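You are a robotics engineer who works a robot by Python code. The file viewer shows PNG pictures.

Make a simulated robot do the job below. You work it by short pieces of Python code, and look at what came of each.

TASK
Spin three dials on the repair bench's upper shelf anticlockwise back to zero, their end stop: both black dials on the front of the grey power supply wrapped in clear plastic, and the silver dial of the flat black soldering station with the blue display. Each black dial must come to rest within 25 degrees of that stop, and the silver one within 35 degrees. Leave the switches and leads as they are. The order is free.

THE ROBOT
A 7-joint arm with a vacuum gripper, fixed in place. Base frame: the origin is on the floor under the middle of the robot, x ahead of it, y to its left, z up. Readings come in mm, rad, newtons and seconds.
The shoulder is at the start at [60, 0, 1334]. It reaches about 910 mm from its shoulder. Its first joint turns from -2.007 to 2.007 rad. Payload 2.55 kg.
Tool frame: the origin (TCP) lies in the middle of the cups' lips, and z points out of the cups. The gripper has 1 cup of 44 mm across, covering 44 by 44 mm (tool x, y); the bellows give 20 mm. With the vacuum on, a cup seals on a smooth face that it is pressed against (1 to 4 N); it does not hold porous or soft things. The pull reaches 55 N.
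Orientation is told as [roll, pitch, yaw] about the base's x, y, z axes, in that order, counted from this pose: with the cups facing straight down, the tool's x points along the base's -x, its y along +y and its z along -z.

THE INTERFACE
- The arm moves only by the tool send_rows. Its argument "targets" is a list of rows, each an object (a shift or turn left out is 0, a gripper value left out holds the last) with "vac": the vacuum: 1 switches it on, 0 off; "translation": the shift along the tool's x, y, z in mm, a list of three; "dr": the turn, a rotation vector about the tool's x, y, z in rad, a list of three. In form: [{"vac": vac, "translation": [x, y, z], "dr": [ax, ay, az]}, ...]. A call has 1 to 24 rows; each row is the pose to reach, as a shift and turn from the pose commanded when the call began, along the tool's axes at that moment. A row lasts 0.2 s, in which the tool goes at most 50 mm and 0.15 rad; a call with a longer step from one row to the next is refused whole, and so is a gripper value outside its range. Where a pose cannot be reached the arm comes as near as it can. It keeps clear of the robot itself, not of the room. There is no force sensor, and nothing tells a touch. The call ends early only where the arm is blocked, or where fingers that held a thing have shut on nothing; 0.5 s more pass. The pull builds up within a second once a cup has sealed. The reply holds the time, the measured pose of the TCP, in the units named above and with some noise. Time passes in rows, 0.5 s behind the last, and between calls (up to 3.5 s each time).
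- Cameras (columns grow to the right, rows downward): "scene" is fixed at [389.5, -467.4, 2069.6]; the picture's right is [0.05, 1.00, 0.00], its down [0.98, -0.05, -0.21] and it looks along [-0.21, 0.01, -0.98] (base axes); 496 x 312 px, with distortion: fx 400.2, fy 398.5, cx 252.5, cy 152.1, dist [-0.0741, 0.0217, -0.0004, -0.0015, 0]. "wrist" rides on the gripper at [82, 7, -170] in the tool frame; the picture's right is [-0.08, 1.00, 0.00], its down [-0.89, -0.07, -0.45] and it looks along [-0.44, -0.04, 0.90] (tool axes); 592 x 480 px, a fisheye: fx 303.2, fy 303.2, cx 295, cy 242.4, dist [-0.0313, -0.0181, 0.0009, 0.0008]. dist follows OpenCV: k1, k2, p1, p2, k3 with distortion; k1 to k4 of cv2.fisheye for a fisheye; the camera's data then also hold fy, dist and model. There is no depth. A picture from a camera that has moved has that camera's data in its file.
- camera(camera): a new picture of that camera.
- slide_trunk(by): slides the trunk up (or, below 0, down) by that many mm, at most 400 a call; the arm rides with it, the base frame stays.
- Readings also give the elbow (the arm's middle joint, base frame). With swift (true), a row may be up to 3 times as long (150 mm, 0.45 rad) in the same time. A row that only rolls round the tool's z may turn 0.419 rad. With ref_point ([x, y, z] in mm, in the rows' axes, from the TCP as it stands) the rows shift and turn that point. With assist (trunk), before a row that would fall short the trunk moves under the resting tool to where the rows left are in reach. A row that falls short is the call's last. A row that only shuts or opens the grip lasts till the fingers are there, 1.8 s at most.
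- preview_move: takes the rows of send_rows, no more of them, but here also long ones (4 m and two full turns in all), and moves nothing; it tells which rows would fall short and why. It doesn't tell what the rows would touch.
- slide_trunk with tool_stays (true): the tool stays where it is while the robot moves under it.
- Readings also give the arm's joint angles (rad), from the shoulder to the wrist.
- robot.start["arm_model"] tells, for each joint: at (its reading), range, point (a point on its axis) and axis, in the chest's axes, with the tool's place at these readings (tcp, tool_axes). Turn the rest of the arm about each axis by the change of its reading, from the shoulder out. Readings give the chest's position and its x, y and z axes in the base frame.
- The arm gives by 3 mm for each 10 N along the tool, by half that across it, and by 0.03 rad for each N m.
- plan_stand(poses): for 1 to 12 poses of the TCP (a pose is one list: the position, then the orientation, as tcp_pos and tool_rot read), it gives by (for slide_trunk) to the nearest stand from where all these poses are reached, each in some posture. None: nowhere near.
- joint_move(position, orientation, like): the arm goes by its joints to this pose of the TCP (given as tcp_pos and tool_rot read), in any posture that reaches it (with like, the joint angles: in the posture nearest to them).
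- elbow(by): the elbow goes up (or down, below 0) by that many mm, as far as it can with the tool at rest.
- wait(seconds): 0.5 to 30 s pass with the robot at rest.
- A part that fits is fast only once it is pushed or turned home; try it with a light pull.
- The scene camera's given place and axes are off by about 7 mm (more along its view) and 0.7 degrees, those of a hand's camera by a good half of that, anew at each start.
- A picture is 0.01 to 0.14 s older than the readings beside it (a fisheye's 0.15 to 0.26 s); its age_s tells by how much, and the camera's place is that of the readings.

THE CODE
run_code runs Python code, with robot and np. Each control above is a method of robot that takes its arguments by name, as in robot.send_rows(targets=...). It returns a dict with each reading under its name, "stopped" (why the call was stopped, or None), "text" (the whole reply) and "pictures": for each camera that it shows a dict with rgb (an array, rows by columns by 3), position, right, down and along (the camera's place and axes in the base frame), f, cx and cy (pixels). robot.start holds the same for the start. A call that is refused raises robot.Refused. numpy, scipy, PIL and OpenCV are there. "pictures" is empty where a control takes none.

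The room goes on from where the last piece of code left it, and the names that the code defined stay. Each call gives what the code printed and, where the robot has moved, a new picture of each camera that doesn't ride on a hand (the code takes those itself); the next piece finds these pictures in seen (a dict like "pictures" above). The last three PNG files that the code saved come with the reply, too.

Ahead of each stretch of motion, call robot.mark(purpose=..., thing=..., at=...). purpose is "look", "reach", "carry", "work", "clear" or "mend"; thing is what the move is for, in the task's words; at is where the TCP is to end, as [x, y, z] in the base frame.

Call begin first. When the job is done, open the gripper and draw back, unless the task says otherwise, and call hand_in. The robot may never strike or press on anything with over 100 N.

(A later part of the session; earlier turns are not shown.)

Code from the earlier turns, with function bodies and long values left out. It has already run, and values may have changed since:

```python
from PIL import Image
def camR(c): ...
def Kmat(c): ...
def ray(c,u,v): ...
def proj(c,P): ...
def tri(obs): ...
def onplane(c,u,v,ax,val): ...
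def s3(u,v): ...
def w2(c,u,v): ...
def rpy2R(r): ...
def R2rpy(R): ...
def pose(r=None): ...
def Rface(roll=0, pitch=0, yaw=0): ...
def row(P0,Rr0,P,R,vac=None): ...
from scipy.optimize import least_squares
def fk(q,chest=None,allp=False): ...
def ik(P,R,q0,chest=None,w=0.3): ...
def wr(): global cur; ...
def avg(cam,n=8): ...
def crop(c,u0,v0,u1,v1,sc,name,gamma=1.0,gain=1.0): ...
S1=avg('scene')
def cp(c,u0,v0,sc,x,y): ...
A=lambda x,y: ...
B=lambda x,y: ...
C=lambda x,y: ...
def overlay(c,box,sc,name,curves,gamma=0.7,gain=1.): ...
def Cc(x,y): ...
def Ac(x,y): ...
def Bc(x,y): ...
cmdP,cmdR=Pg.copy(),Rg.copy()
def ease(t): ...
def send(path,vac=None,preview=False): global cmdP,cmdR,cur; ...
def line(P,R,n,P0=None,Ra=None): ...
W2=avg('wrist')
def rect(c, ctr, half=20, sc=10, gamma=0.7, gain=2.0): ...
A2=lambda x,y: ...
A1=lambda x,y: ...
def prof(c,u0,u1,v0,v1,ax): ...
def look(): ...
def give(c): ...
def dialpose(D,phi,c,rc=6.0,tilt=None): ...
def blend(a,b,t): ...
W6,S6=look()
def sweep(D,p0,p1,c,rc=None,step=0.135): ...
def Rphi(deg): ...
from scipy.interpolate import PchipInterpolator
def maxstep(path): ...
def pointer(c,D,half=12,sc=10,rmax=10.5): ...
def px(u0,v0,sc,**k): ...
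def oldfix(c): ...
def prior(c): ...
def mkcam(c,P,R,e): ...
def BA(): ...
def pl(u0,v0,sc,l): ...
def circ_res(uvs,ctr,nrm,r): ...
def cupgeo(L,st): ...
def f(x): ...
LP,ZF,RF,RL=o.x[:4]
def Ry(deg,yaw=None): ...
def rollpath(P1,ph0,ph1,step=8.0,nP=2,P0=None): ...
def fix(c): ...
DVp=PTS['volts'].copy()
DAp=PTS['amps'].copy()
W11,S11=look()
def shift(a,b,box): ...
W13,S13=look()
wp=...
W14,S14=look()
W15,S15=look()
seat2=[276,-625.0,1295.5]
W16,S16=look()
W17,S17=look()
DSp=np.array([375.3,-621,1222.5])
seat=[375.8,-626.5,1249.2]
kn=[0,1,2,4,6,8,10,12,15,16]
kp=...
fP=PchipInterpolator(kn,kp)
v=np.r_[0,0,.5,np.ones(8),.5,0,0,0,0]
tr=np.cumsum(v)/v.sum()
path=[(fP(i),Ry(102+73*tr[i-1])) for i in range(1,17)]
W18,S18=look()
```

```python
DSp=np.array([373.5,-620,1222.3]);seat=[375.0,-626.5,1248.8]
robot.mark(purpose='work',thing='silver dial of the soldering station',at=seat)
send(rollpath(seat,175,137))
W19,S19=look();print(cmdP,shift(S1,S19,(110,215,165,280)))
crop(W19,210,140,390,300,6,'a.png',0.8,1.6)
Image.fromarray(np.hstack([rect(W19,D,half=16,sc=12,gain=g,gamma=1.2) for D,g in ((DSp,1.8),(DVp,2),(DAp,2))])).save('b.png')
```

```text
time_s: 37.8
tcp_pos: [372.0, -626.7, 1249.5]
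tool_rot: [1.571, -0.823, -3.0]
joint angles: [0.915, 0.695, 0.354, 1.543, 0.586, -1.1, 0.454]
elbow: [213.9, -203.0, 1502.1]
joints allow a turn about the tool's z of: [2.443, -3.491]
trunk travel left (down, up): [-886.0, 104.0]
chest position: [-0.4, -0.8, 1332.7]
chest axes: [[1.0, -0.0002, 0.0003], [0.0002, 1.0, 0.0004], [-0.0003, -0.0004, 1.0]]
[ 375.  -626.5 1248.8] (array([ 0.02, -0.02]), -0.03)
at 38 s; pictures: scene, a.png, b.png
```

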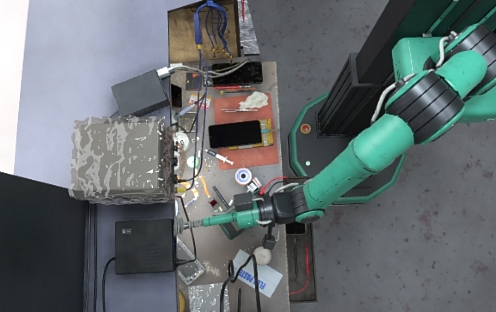

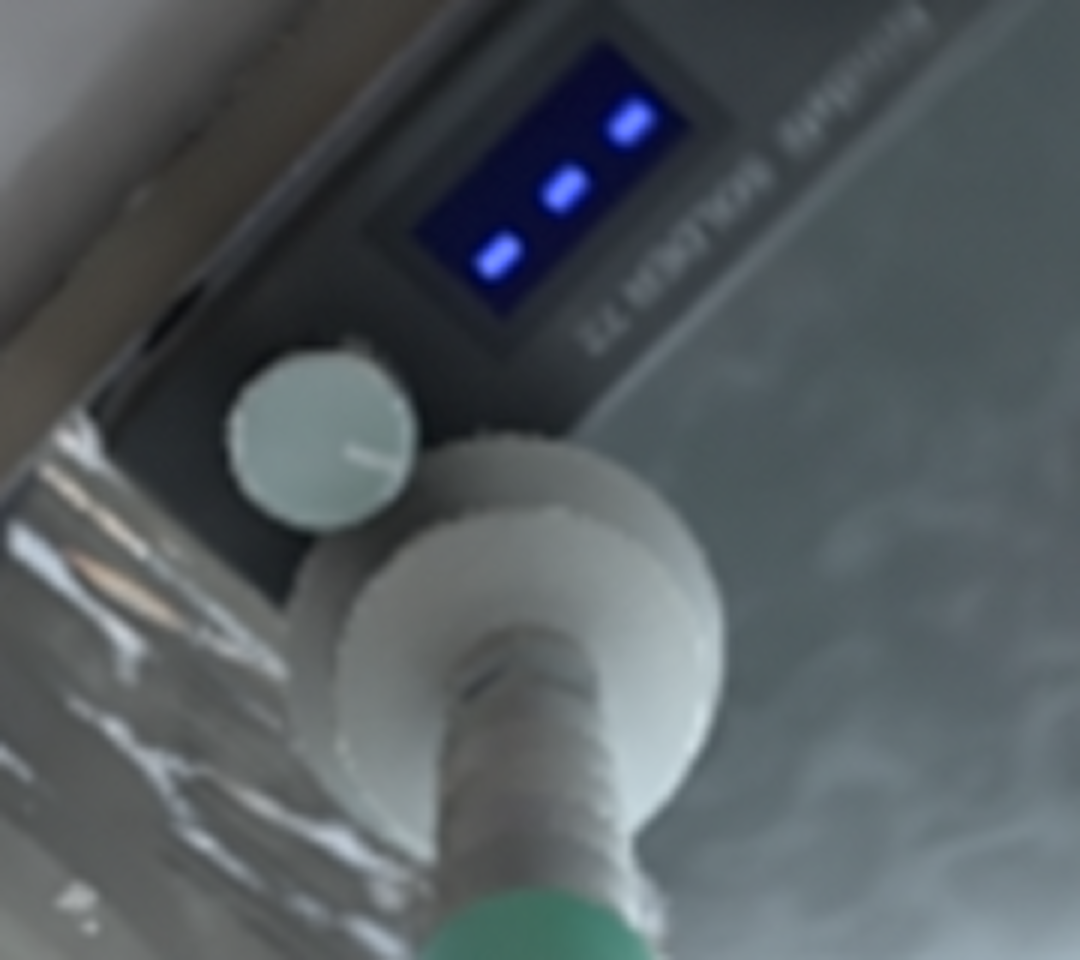

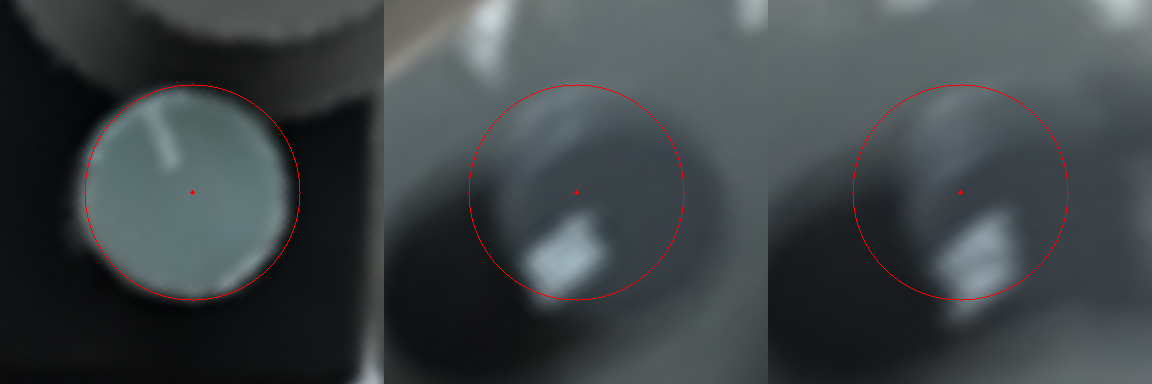

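```python
def fitcup(c,lip,fold,D,cmd=None):
    def f(st):
        pv,n=cupgeo(LP,st);return circ_res(lip,pv+n*(LP-.7),n,RL)+circ_res(fold,pv+n*(LP-ZF),n,RF)
    o=least_squares(f,np.zeros(3));st=o.x;pv,n=cupgeo(LP,st);cc=fix(c)
    ctr=cc['P']+cc['RR']@(pv+n*LP);nb=cc['RR']@n;dn=nb-cc['RR'][:,2]
    print('slide',st[0].round(1),'tilt',np.degrees(np.hypot(*st[1:])).round(1),'dn',dn,'axis',nb,'P',cc['P'],'lip ctr',ctr,'rel',(ctr-D),'dist',np.hypot(*(ctr-D)[[0,2]]).round(1),'stem rel',cc['P']-D,'rms',np.std(o.fun).round(2))
D18=onplane(*cp(fix(W18),210,140,6,450,385),1,-620);D19=onplane(*cp(fix(W19),210,140,6,322,440),1,-620);print(D18,D19)
fitcup(W18,pl(210,140,6,[(570,424),(322,640),(770,650),(380,490),(720,505),(740,740)]),pl(210,140,6,[(530,503),(400,553),(660,558),(355,640),(720,680)]),D18)
fitcup(W19,pl(210,140,6,[(520,434),(724,640),(660,490),(285,660),(310,560),(320,780),(700,740)]),pl(210,140,6,[(530,506),(400,553),(335,680),(660,565),(705,700),(345,760)]),D19)
D15=onplane(*cp(fix(W15),200,160,4,216,262),1,-618.8)
fitcup(W15,pl(200,160,4,[(410,218),(556,365),(520,265),(300,272),(535,440)]),pl(200,160,4,[(400,265),(270,390),(520,380),(310,300),(485,300)]),D15)
D13=onplane(*cp(fix(W13),220,160,5,200,275),1,-619.5)
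fitcup(W13,pl(220,160,5,[(410,268),(587,450),(540,325),(300,300),(560,545)]),pl(220,160,5,[(400,327),(238,480),(548,470),(285,370),(500,365)]),D13)
Image.fromarray(np.hstack([crop(c,155,200,225,260,10,None,0.7) for c in (S18,S19)])).save('c.png')
```

```text
[ 373.14 -620.   1221.57] [ 374.26 -620.   1222.08]
slide 0.1 tilt 11.0 dn [0.08 0.03 0.17] axis [ 0.21 -0.96  0.17] P [ 376.51 -626.02 1248.98] lip ctr [ 377.98 -625.37 1252.39] rel [ 4.83 -5.37 30.82] dist 31.2 stem rel [ 3.36 -6.02 27.42] rms 0.27
slide 0.0 tilt 15.1 dn [-0.25 -0.    0.09] axis [-0.11 -0.99  0.09] P [ 372.66 -626.52 1250.53] lip ctr [ 367.84 -626.5  1252.31] rel [-6.43 -6.5  30.23] dist 30.9 stem rel [-1.6  -6.52 28.45] rms 0.23
slide 2.0 tilt 18.6 dn [-0.2   0.02  0.25] axis [-0.06 -0.97  0.25] P [ 274.89 -624.22 1296.97] lip ctr [ 270.75 -621.77 1301.93] rel [-4.84 -2.97 33.47] dist 33.8 stem rel [-0.7  -5.42 28.51] rms 0.38
slide 1.0 tilt 16.2 dn [-0.16  0.02  0.23] axis [-0.03 -0.97  0.23] P [ 235.46 -624.8  1297.52] lip ctr [ 232.19 -623.43 1302.04] rel [-6.01 -3.93 33.45] dist 34.0 stem rel [-2.73 -5.3  28.92] rms 0.26
at 38 s; pictures: c.png
```

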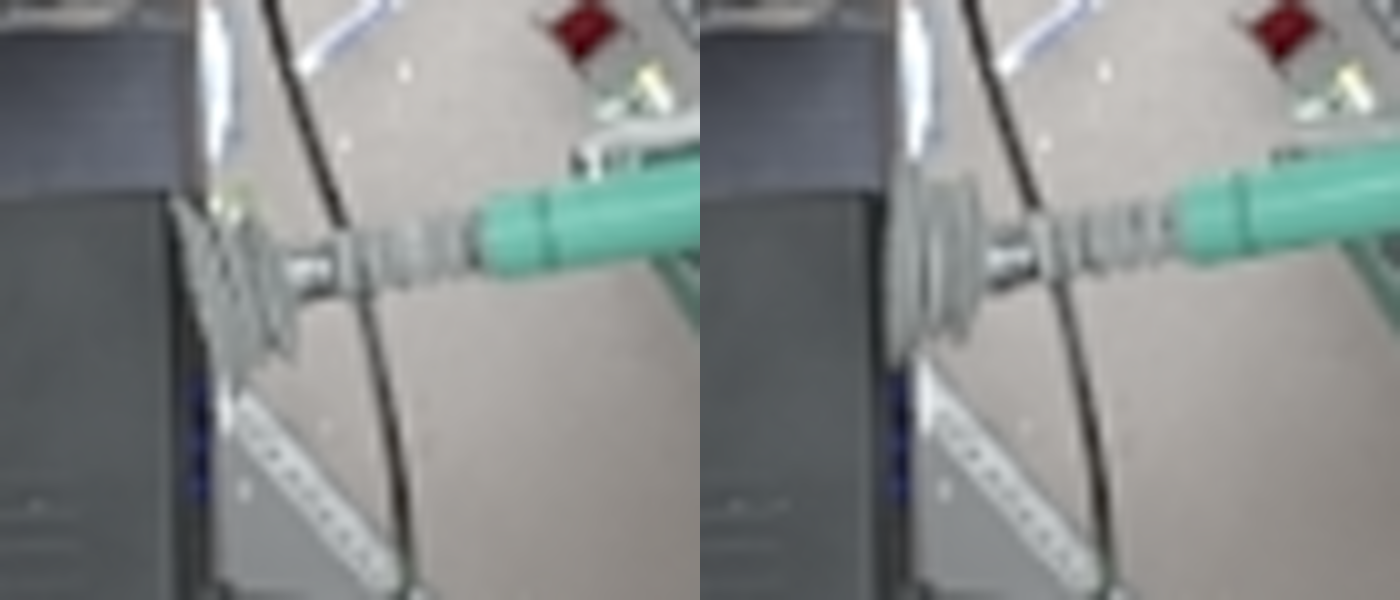

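```python
seat=[375.3,-626.5,1247.3]
robot.mark(purpose='work',thing='silver dial of the soldering station',at=seat)
send([(np.array([375.2,-626.5,1247.8]),Ry(135))]+[(np.array(seat),Ry(p)) for p in (130,123,117,114.3,114)])
W20,S20=look();print(cmdP,shift(S1,S20,(110,215,165,280)))
crop(W20,210,140,390,300,6,'a.png',0.8,1.6)
Image.fromarray(np.hstack([rect(c,DSp,half=16,sc=12,gain=1.8,gamma=1.2) for c in (W18,W19,W20)])).save('b.png')
```

```text
time_s: 39.5
tcp_pos: [374.8, -626.1, 1245.7]
tool_rot: [1.576, -0.421, -3.001]
joint angles: [0.911, 0.71, 0.344, 1.546, 0.585, -1.112, 0.862]
elbow: [214.3, -204.2, 1499.3]
joints allow a turn about the tool's z of: [2.094, -3.84]
trunk travel left (down, up): [-886.0, 104.0]
chest position: [0.5, -0.5, 1334.3]
chest axes: [[1.0, 0.0, -0.0004], [0.0, 1.0, 0.0005], [0.0004, -0.0005, 1.0]]
[ 375.3 -626.5 1247.3] (array([ 0.02, -0.02]), -0.03)
at 40 s; pictures: scene, a.png, b.png
```

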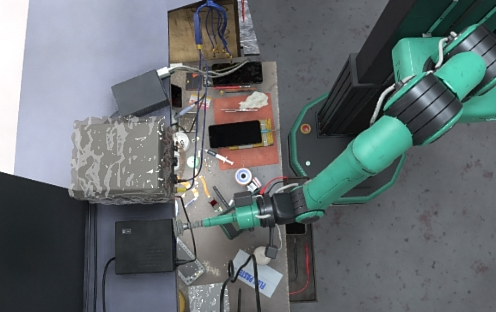

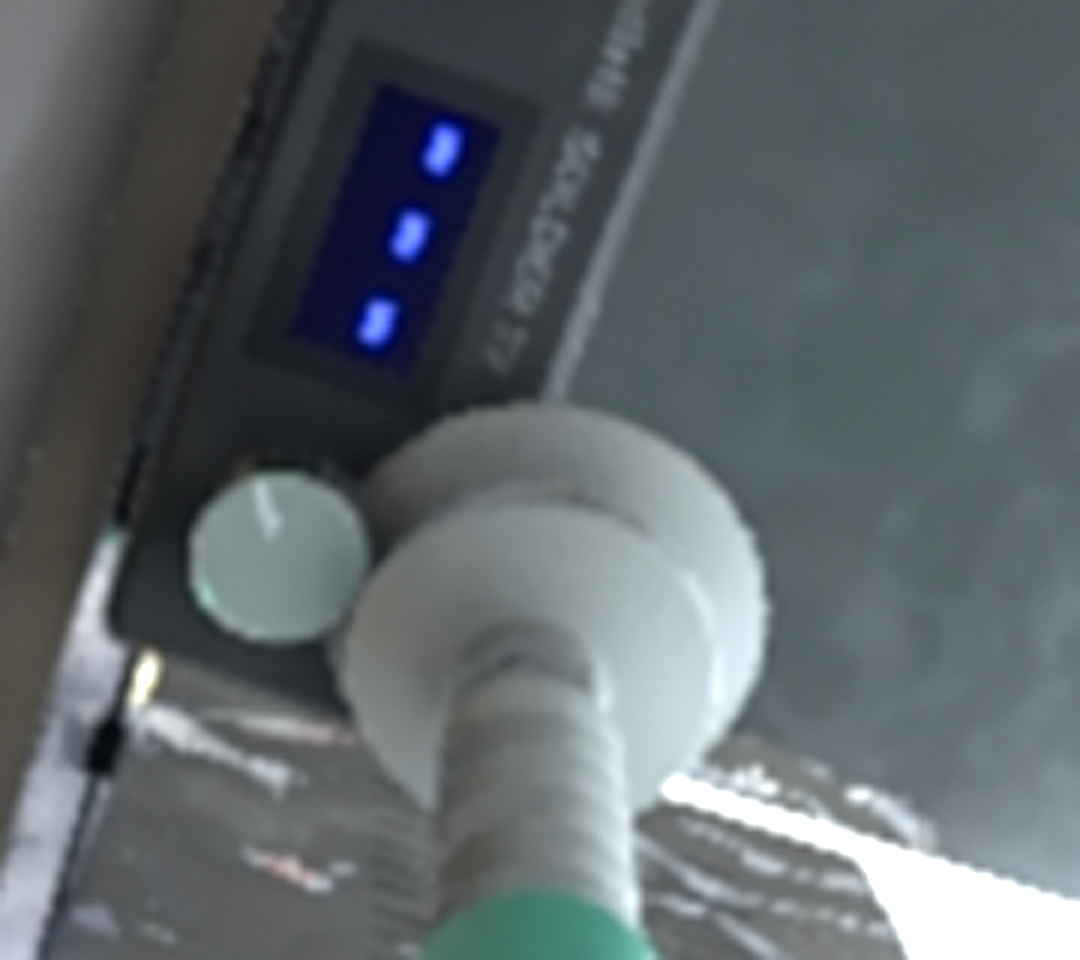

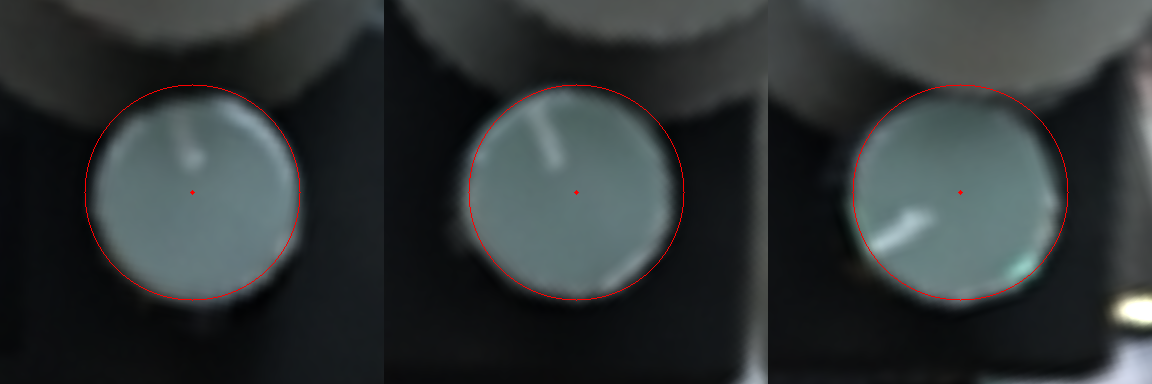

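```python
robot.mark(purpose='work',thing='silver dial of the soldering station',at=seat)
send([(np.array(seat),Ry(p)) for p in (111,105,99,94.5,92.2,92)])
W21,S21=look();print(cmdP,shift(S1,S21,(110,215,165,280)))
crop(W21,210,140,390,300,6,'a.png',0.8,1.6)
Image.fromarray(np.hstack([rect(c,DSp,half=16,sc=12,gain=1.8,gamma=1.2) for c in (W19,W20,W21)])).save('b.png')
```

```text
time_s: 41.0
tcp_pos: [371.7, -626.1, 1247.4]
tool_rot: [1.57, -0.036, -3.006]
joint angles: [0.911, 0.695, 0.37, 1.532, 0.595, -1.107, 1.239]
elbow: [213.9, -202.5, 1499.1]
joints allow a turn about the tool's z of: [1.745, -4.189]
trunk travel left (down, up): [-886.0, 104.0]
chest position: [-1.6, -0.4, 1335.0]
chest axes: [[1.0, -0.0002, 0.0005], [0.0002, 1.0, 0.0004], [-0.0005, -0.0004, 1.0]]
[ 375.3 -626.5 1247.3] (array([0.03, 0.04]), 0.05)
at 41 s; pictures: scene, a.png, b.png
```

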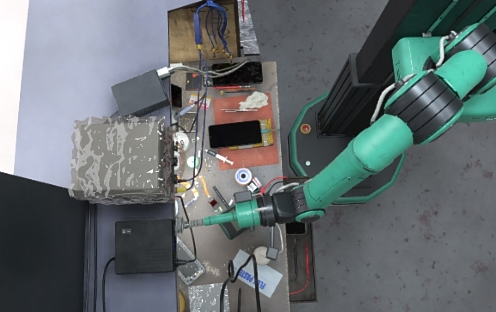

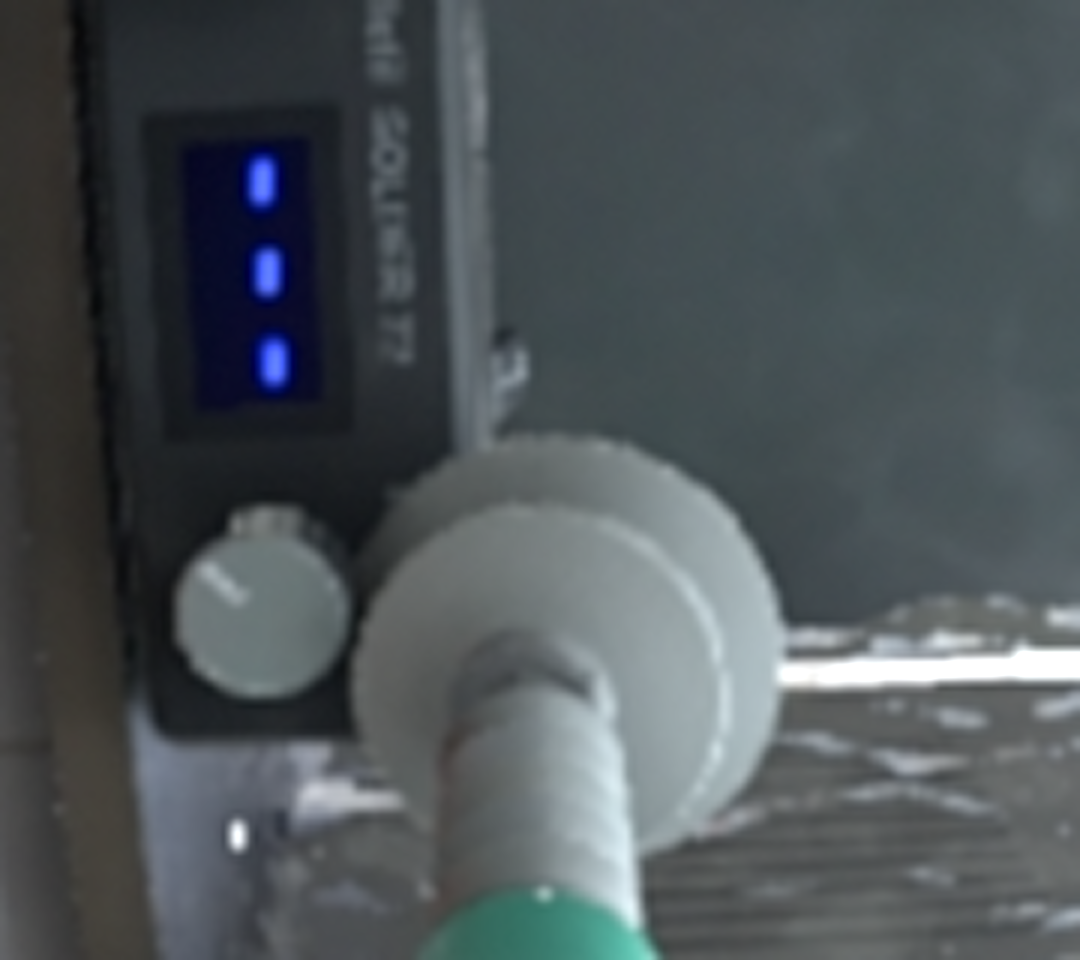

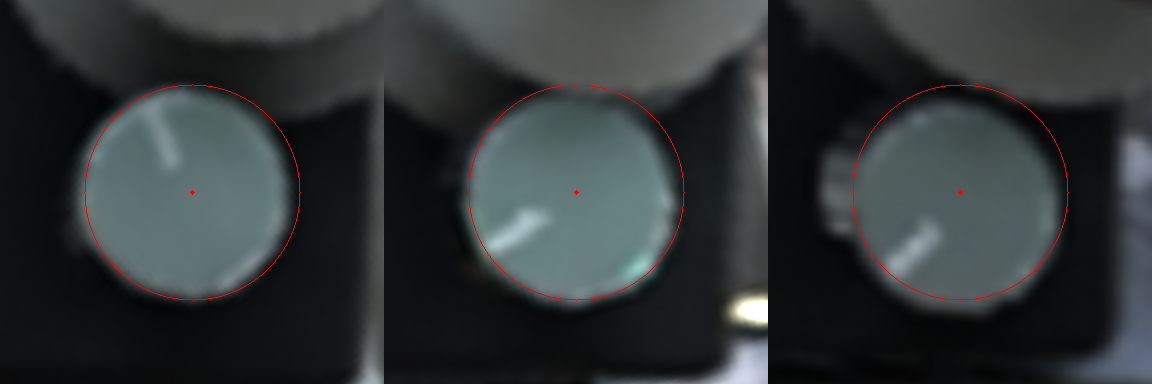

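```python
end=[350,-525,1320]
wp=[[374,-626.5,1248.5],[372.8,-626.3,1251.5],[372.5,-625.5,1256],[372.5,-621,1263],[370,-607,1274],[364,-581,1290],[357,-553,1305],[352,-533,1316],end,end]
robot.mark(purpose='clear',thing='silver dial of the soldering station',at=end)
send([(np.array(P,float),Ry(92)) for P in wp[:-1]],vac=0)
W22,S22=look();print(shift(S1,S22,(78,122,158,195)),shift(S1,S22,(110,215,165,280)))
print(pointer(W22,DVp),pointer(W22,DAp))
crop(W22,0,0,592,480,2,'w.png',0.8)
Image.fromarray(rect(W22,[310,-620,1255],half=140,sc=4.5,gain=1.7,gamma=.9)[330:930]).save('b.png')
Image.fromarray(np.hstack([crop(c,60,0,320,312,3,None,0.8) for c in (S1,S22)])).save('c.png')
```

```text
time_s: 44.0
tcp_pos: [349.2, -524.5, 1320.7]
tool_rot: [1.571, -0.039, -3.004]
joint angles: [0.791, 0.29, 0.415, 1.934, 0.707, -1.175, 1.215]
elbow: [182.1, -121.6, 1580.0]
joints allow a turn about the tool's z of: [1.745, -4.189]
trunk travel left (down, up): [-886.0, 104.0]
chest position: [-0.7, -0.3, 1334.9]
chest axes: [[1.0, 0.0, -0.0003], [0.0, 1.0, 0.0001], [0.0003, -0.0001, 1.0]]
(array([0.01, 0.33]), 0.66) (array([0.02, 0.05]), 0.05)
(-124.5, array([-3.5,  7.1])) (-119.5, array([-2.5,  7.5]))
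at 44 s; pictures: scene, w.png, b.png, c.png
```

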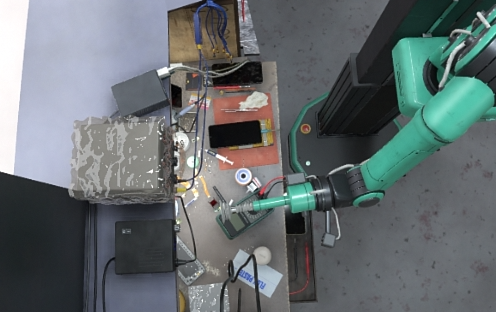

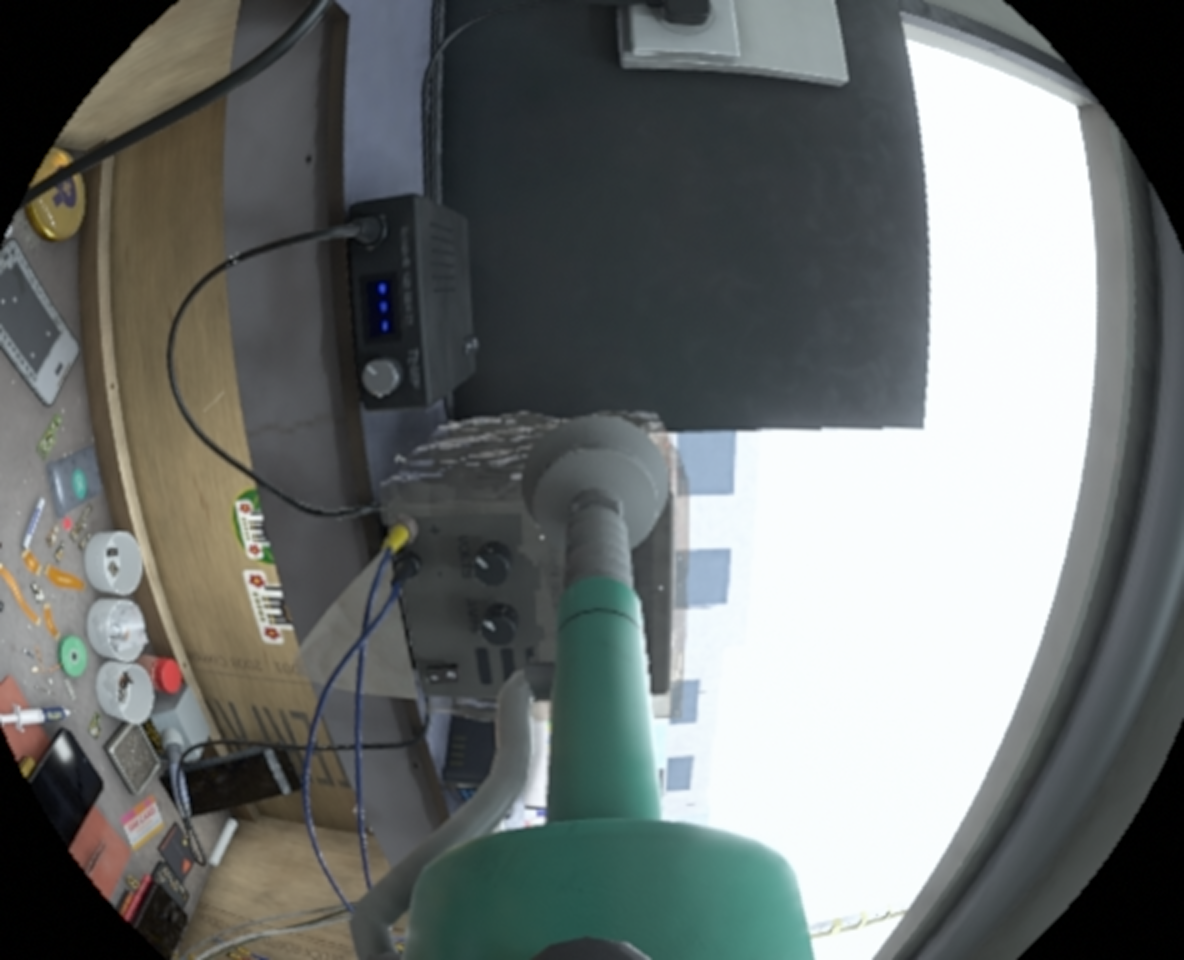

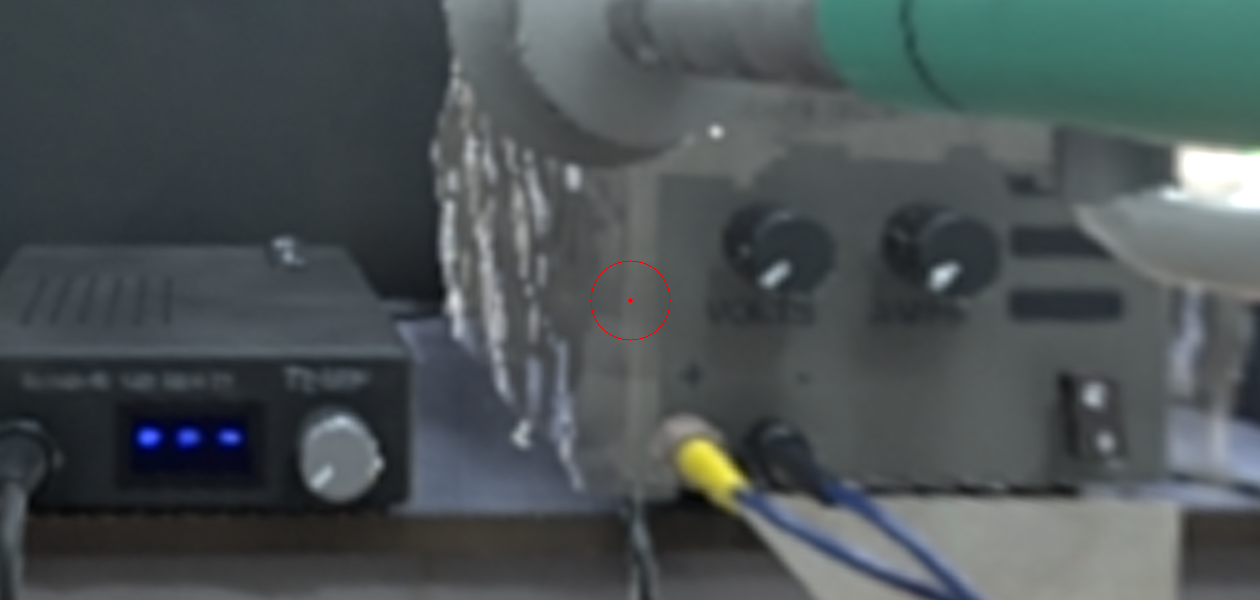

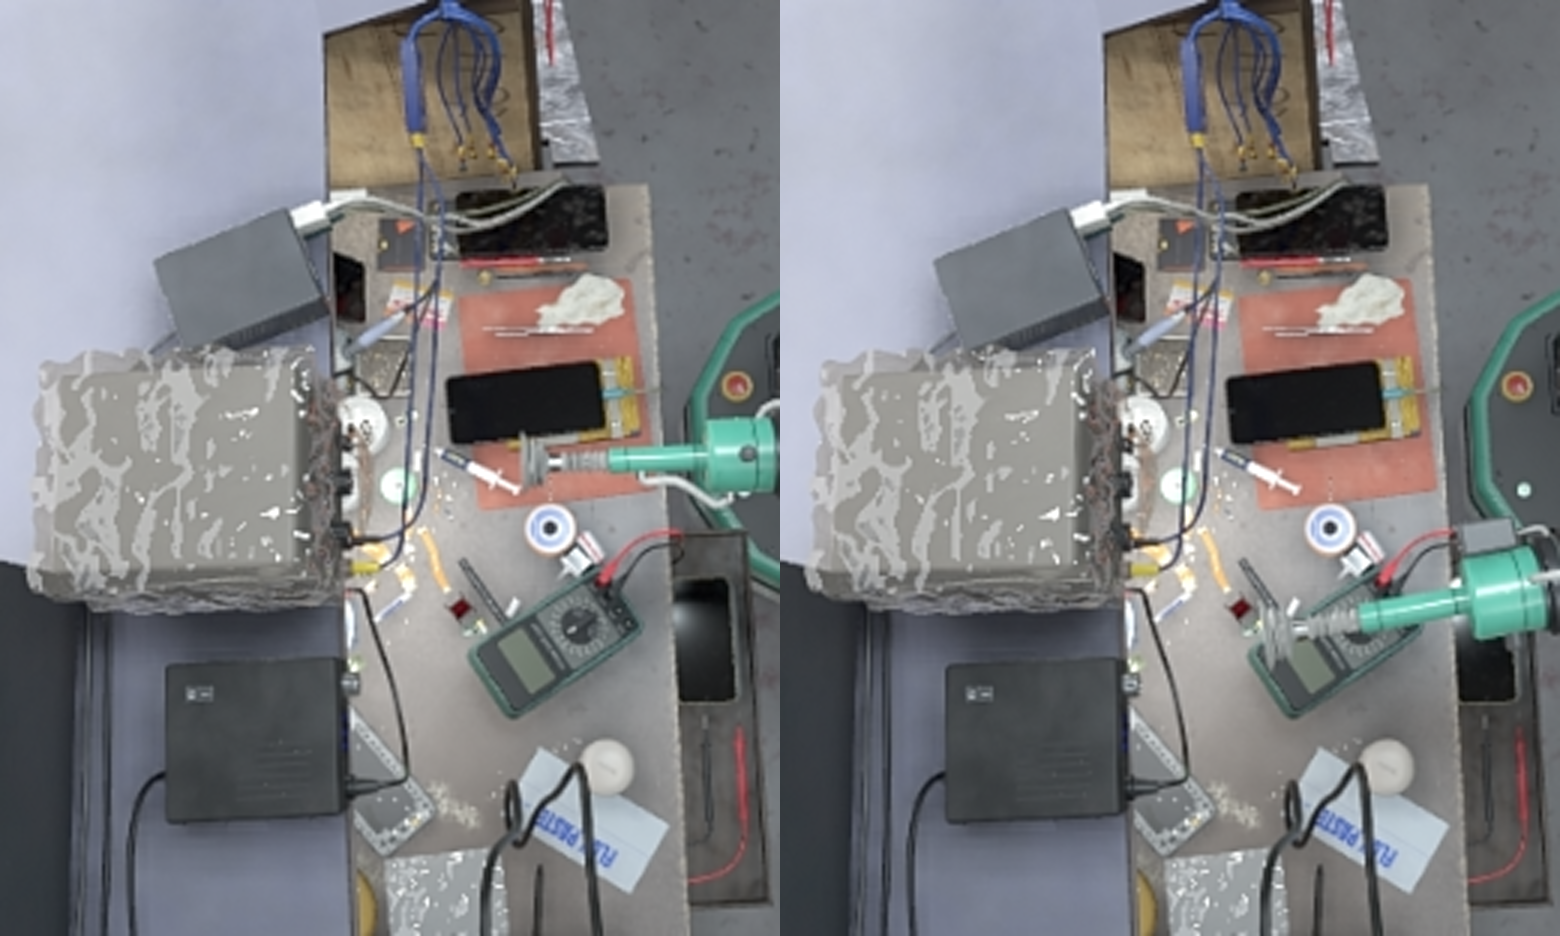

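```python
Ds_=[np.array([310-(x-630)/4.5,-620,1255-(y-300)/4.5]) for x,y in ((339,464),(795,256),(959,257))]
print([pointer(W22,D,rmax=r) for D,r in zip(Ds_,(8,11.5,11.5))])
print([pointer(W18,D+[-2,0,1],rmax=11.5) for D in (DVp,DAp)])
Image.fromarray(np.hstack([rect(W22,D,half=16,sc=12,gain=2,gamma=1) for D in Ds_])).save('b.png')
Image.fromarray(np.hstack([rect(c,[201,-629,1230],half=18,sc=8,gain=2.5) for c in (W2,W6,W11,W17)])).save('a.png')
```

```text
[(-134.9, array([-3.6,  2.9])), (-129.7, array([-4.4,  4.2])), (-129.1, array([-3.5,  4.1]))]
[(-132.4, array([-4.3,  4. ])), (-132.9, array([-2.6,  3. ]))]
at 44 s; pictures: b.png, a.png
```

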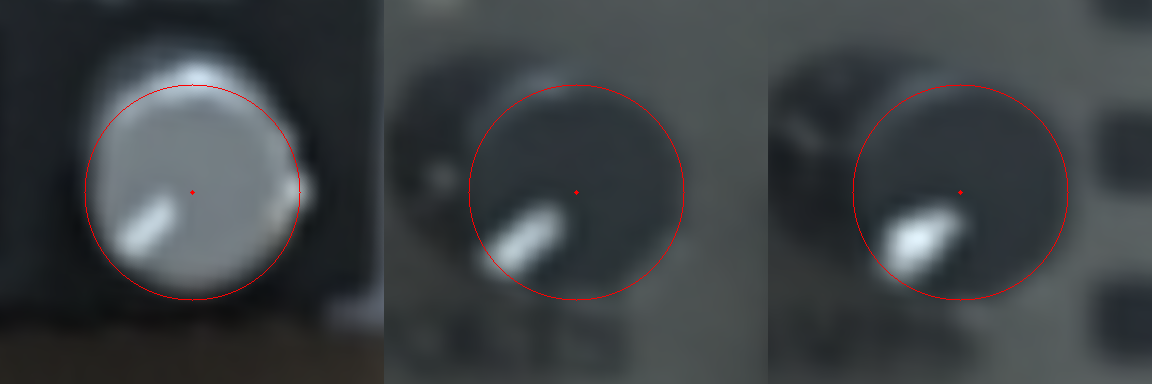

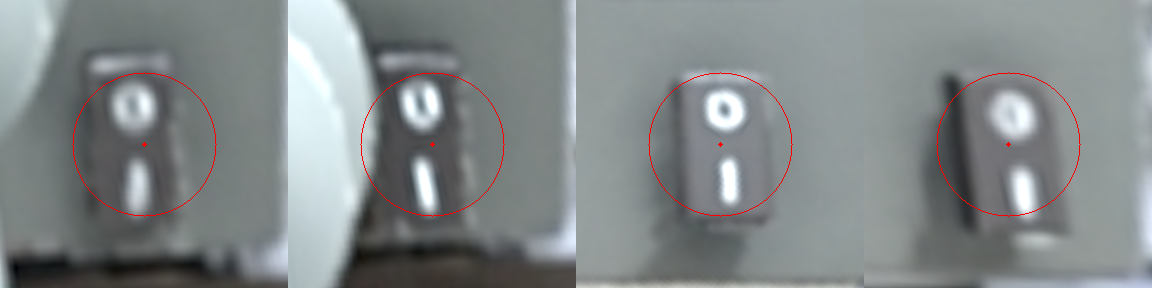

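Request:
hand_in()

```text
Handed in.
```

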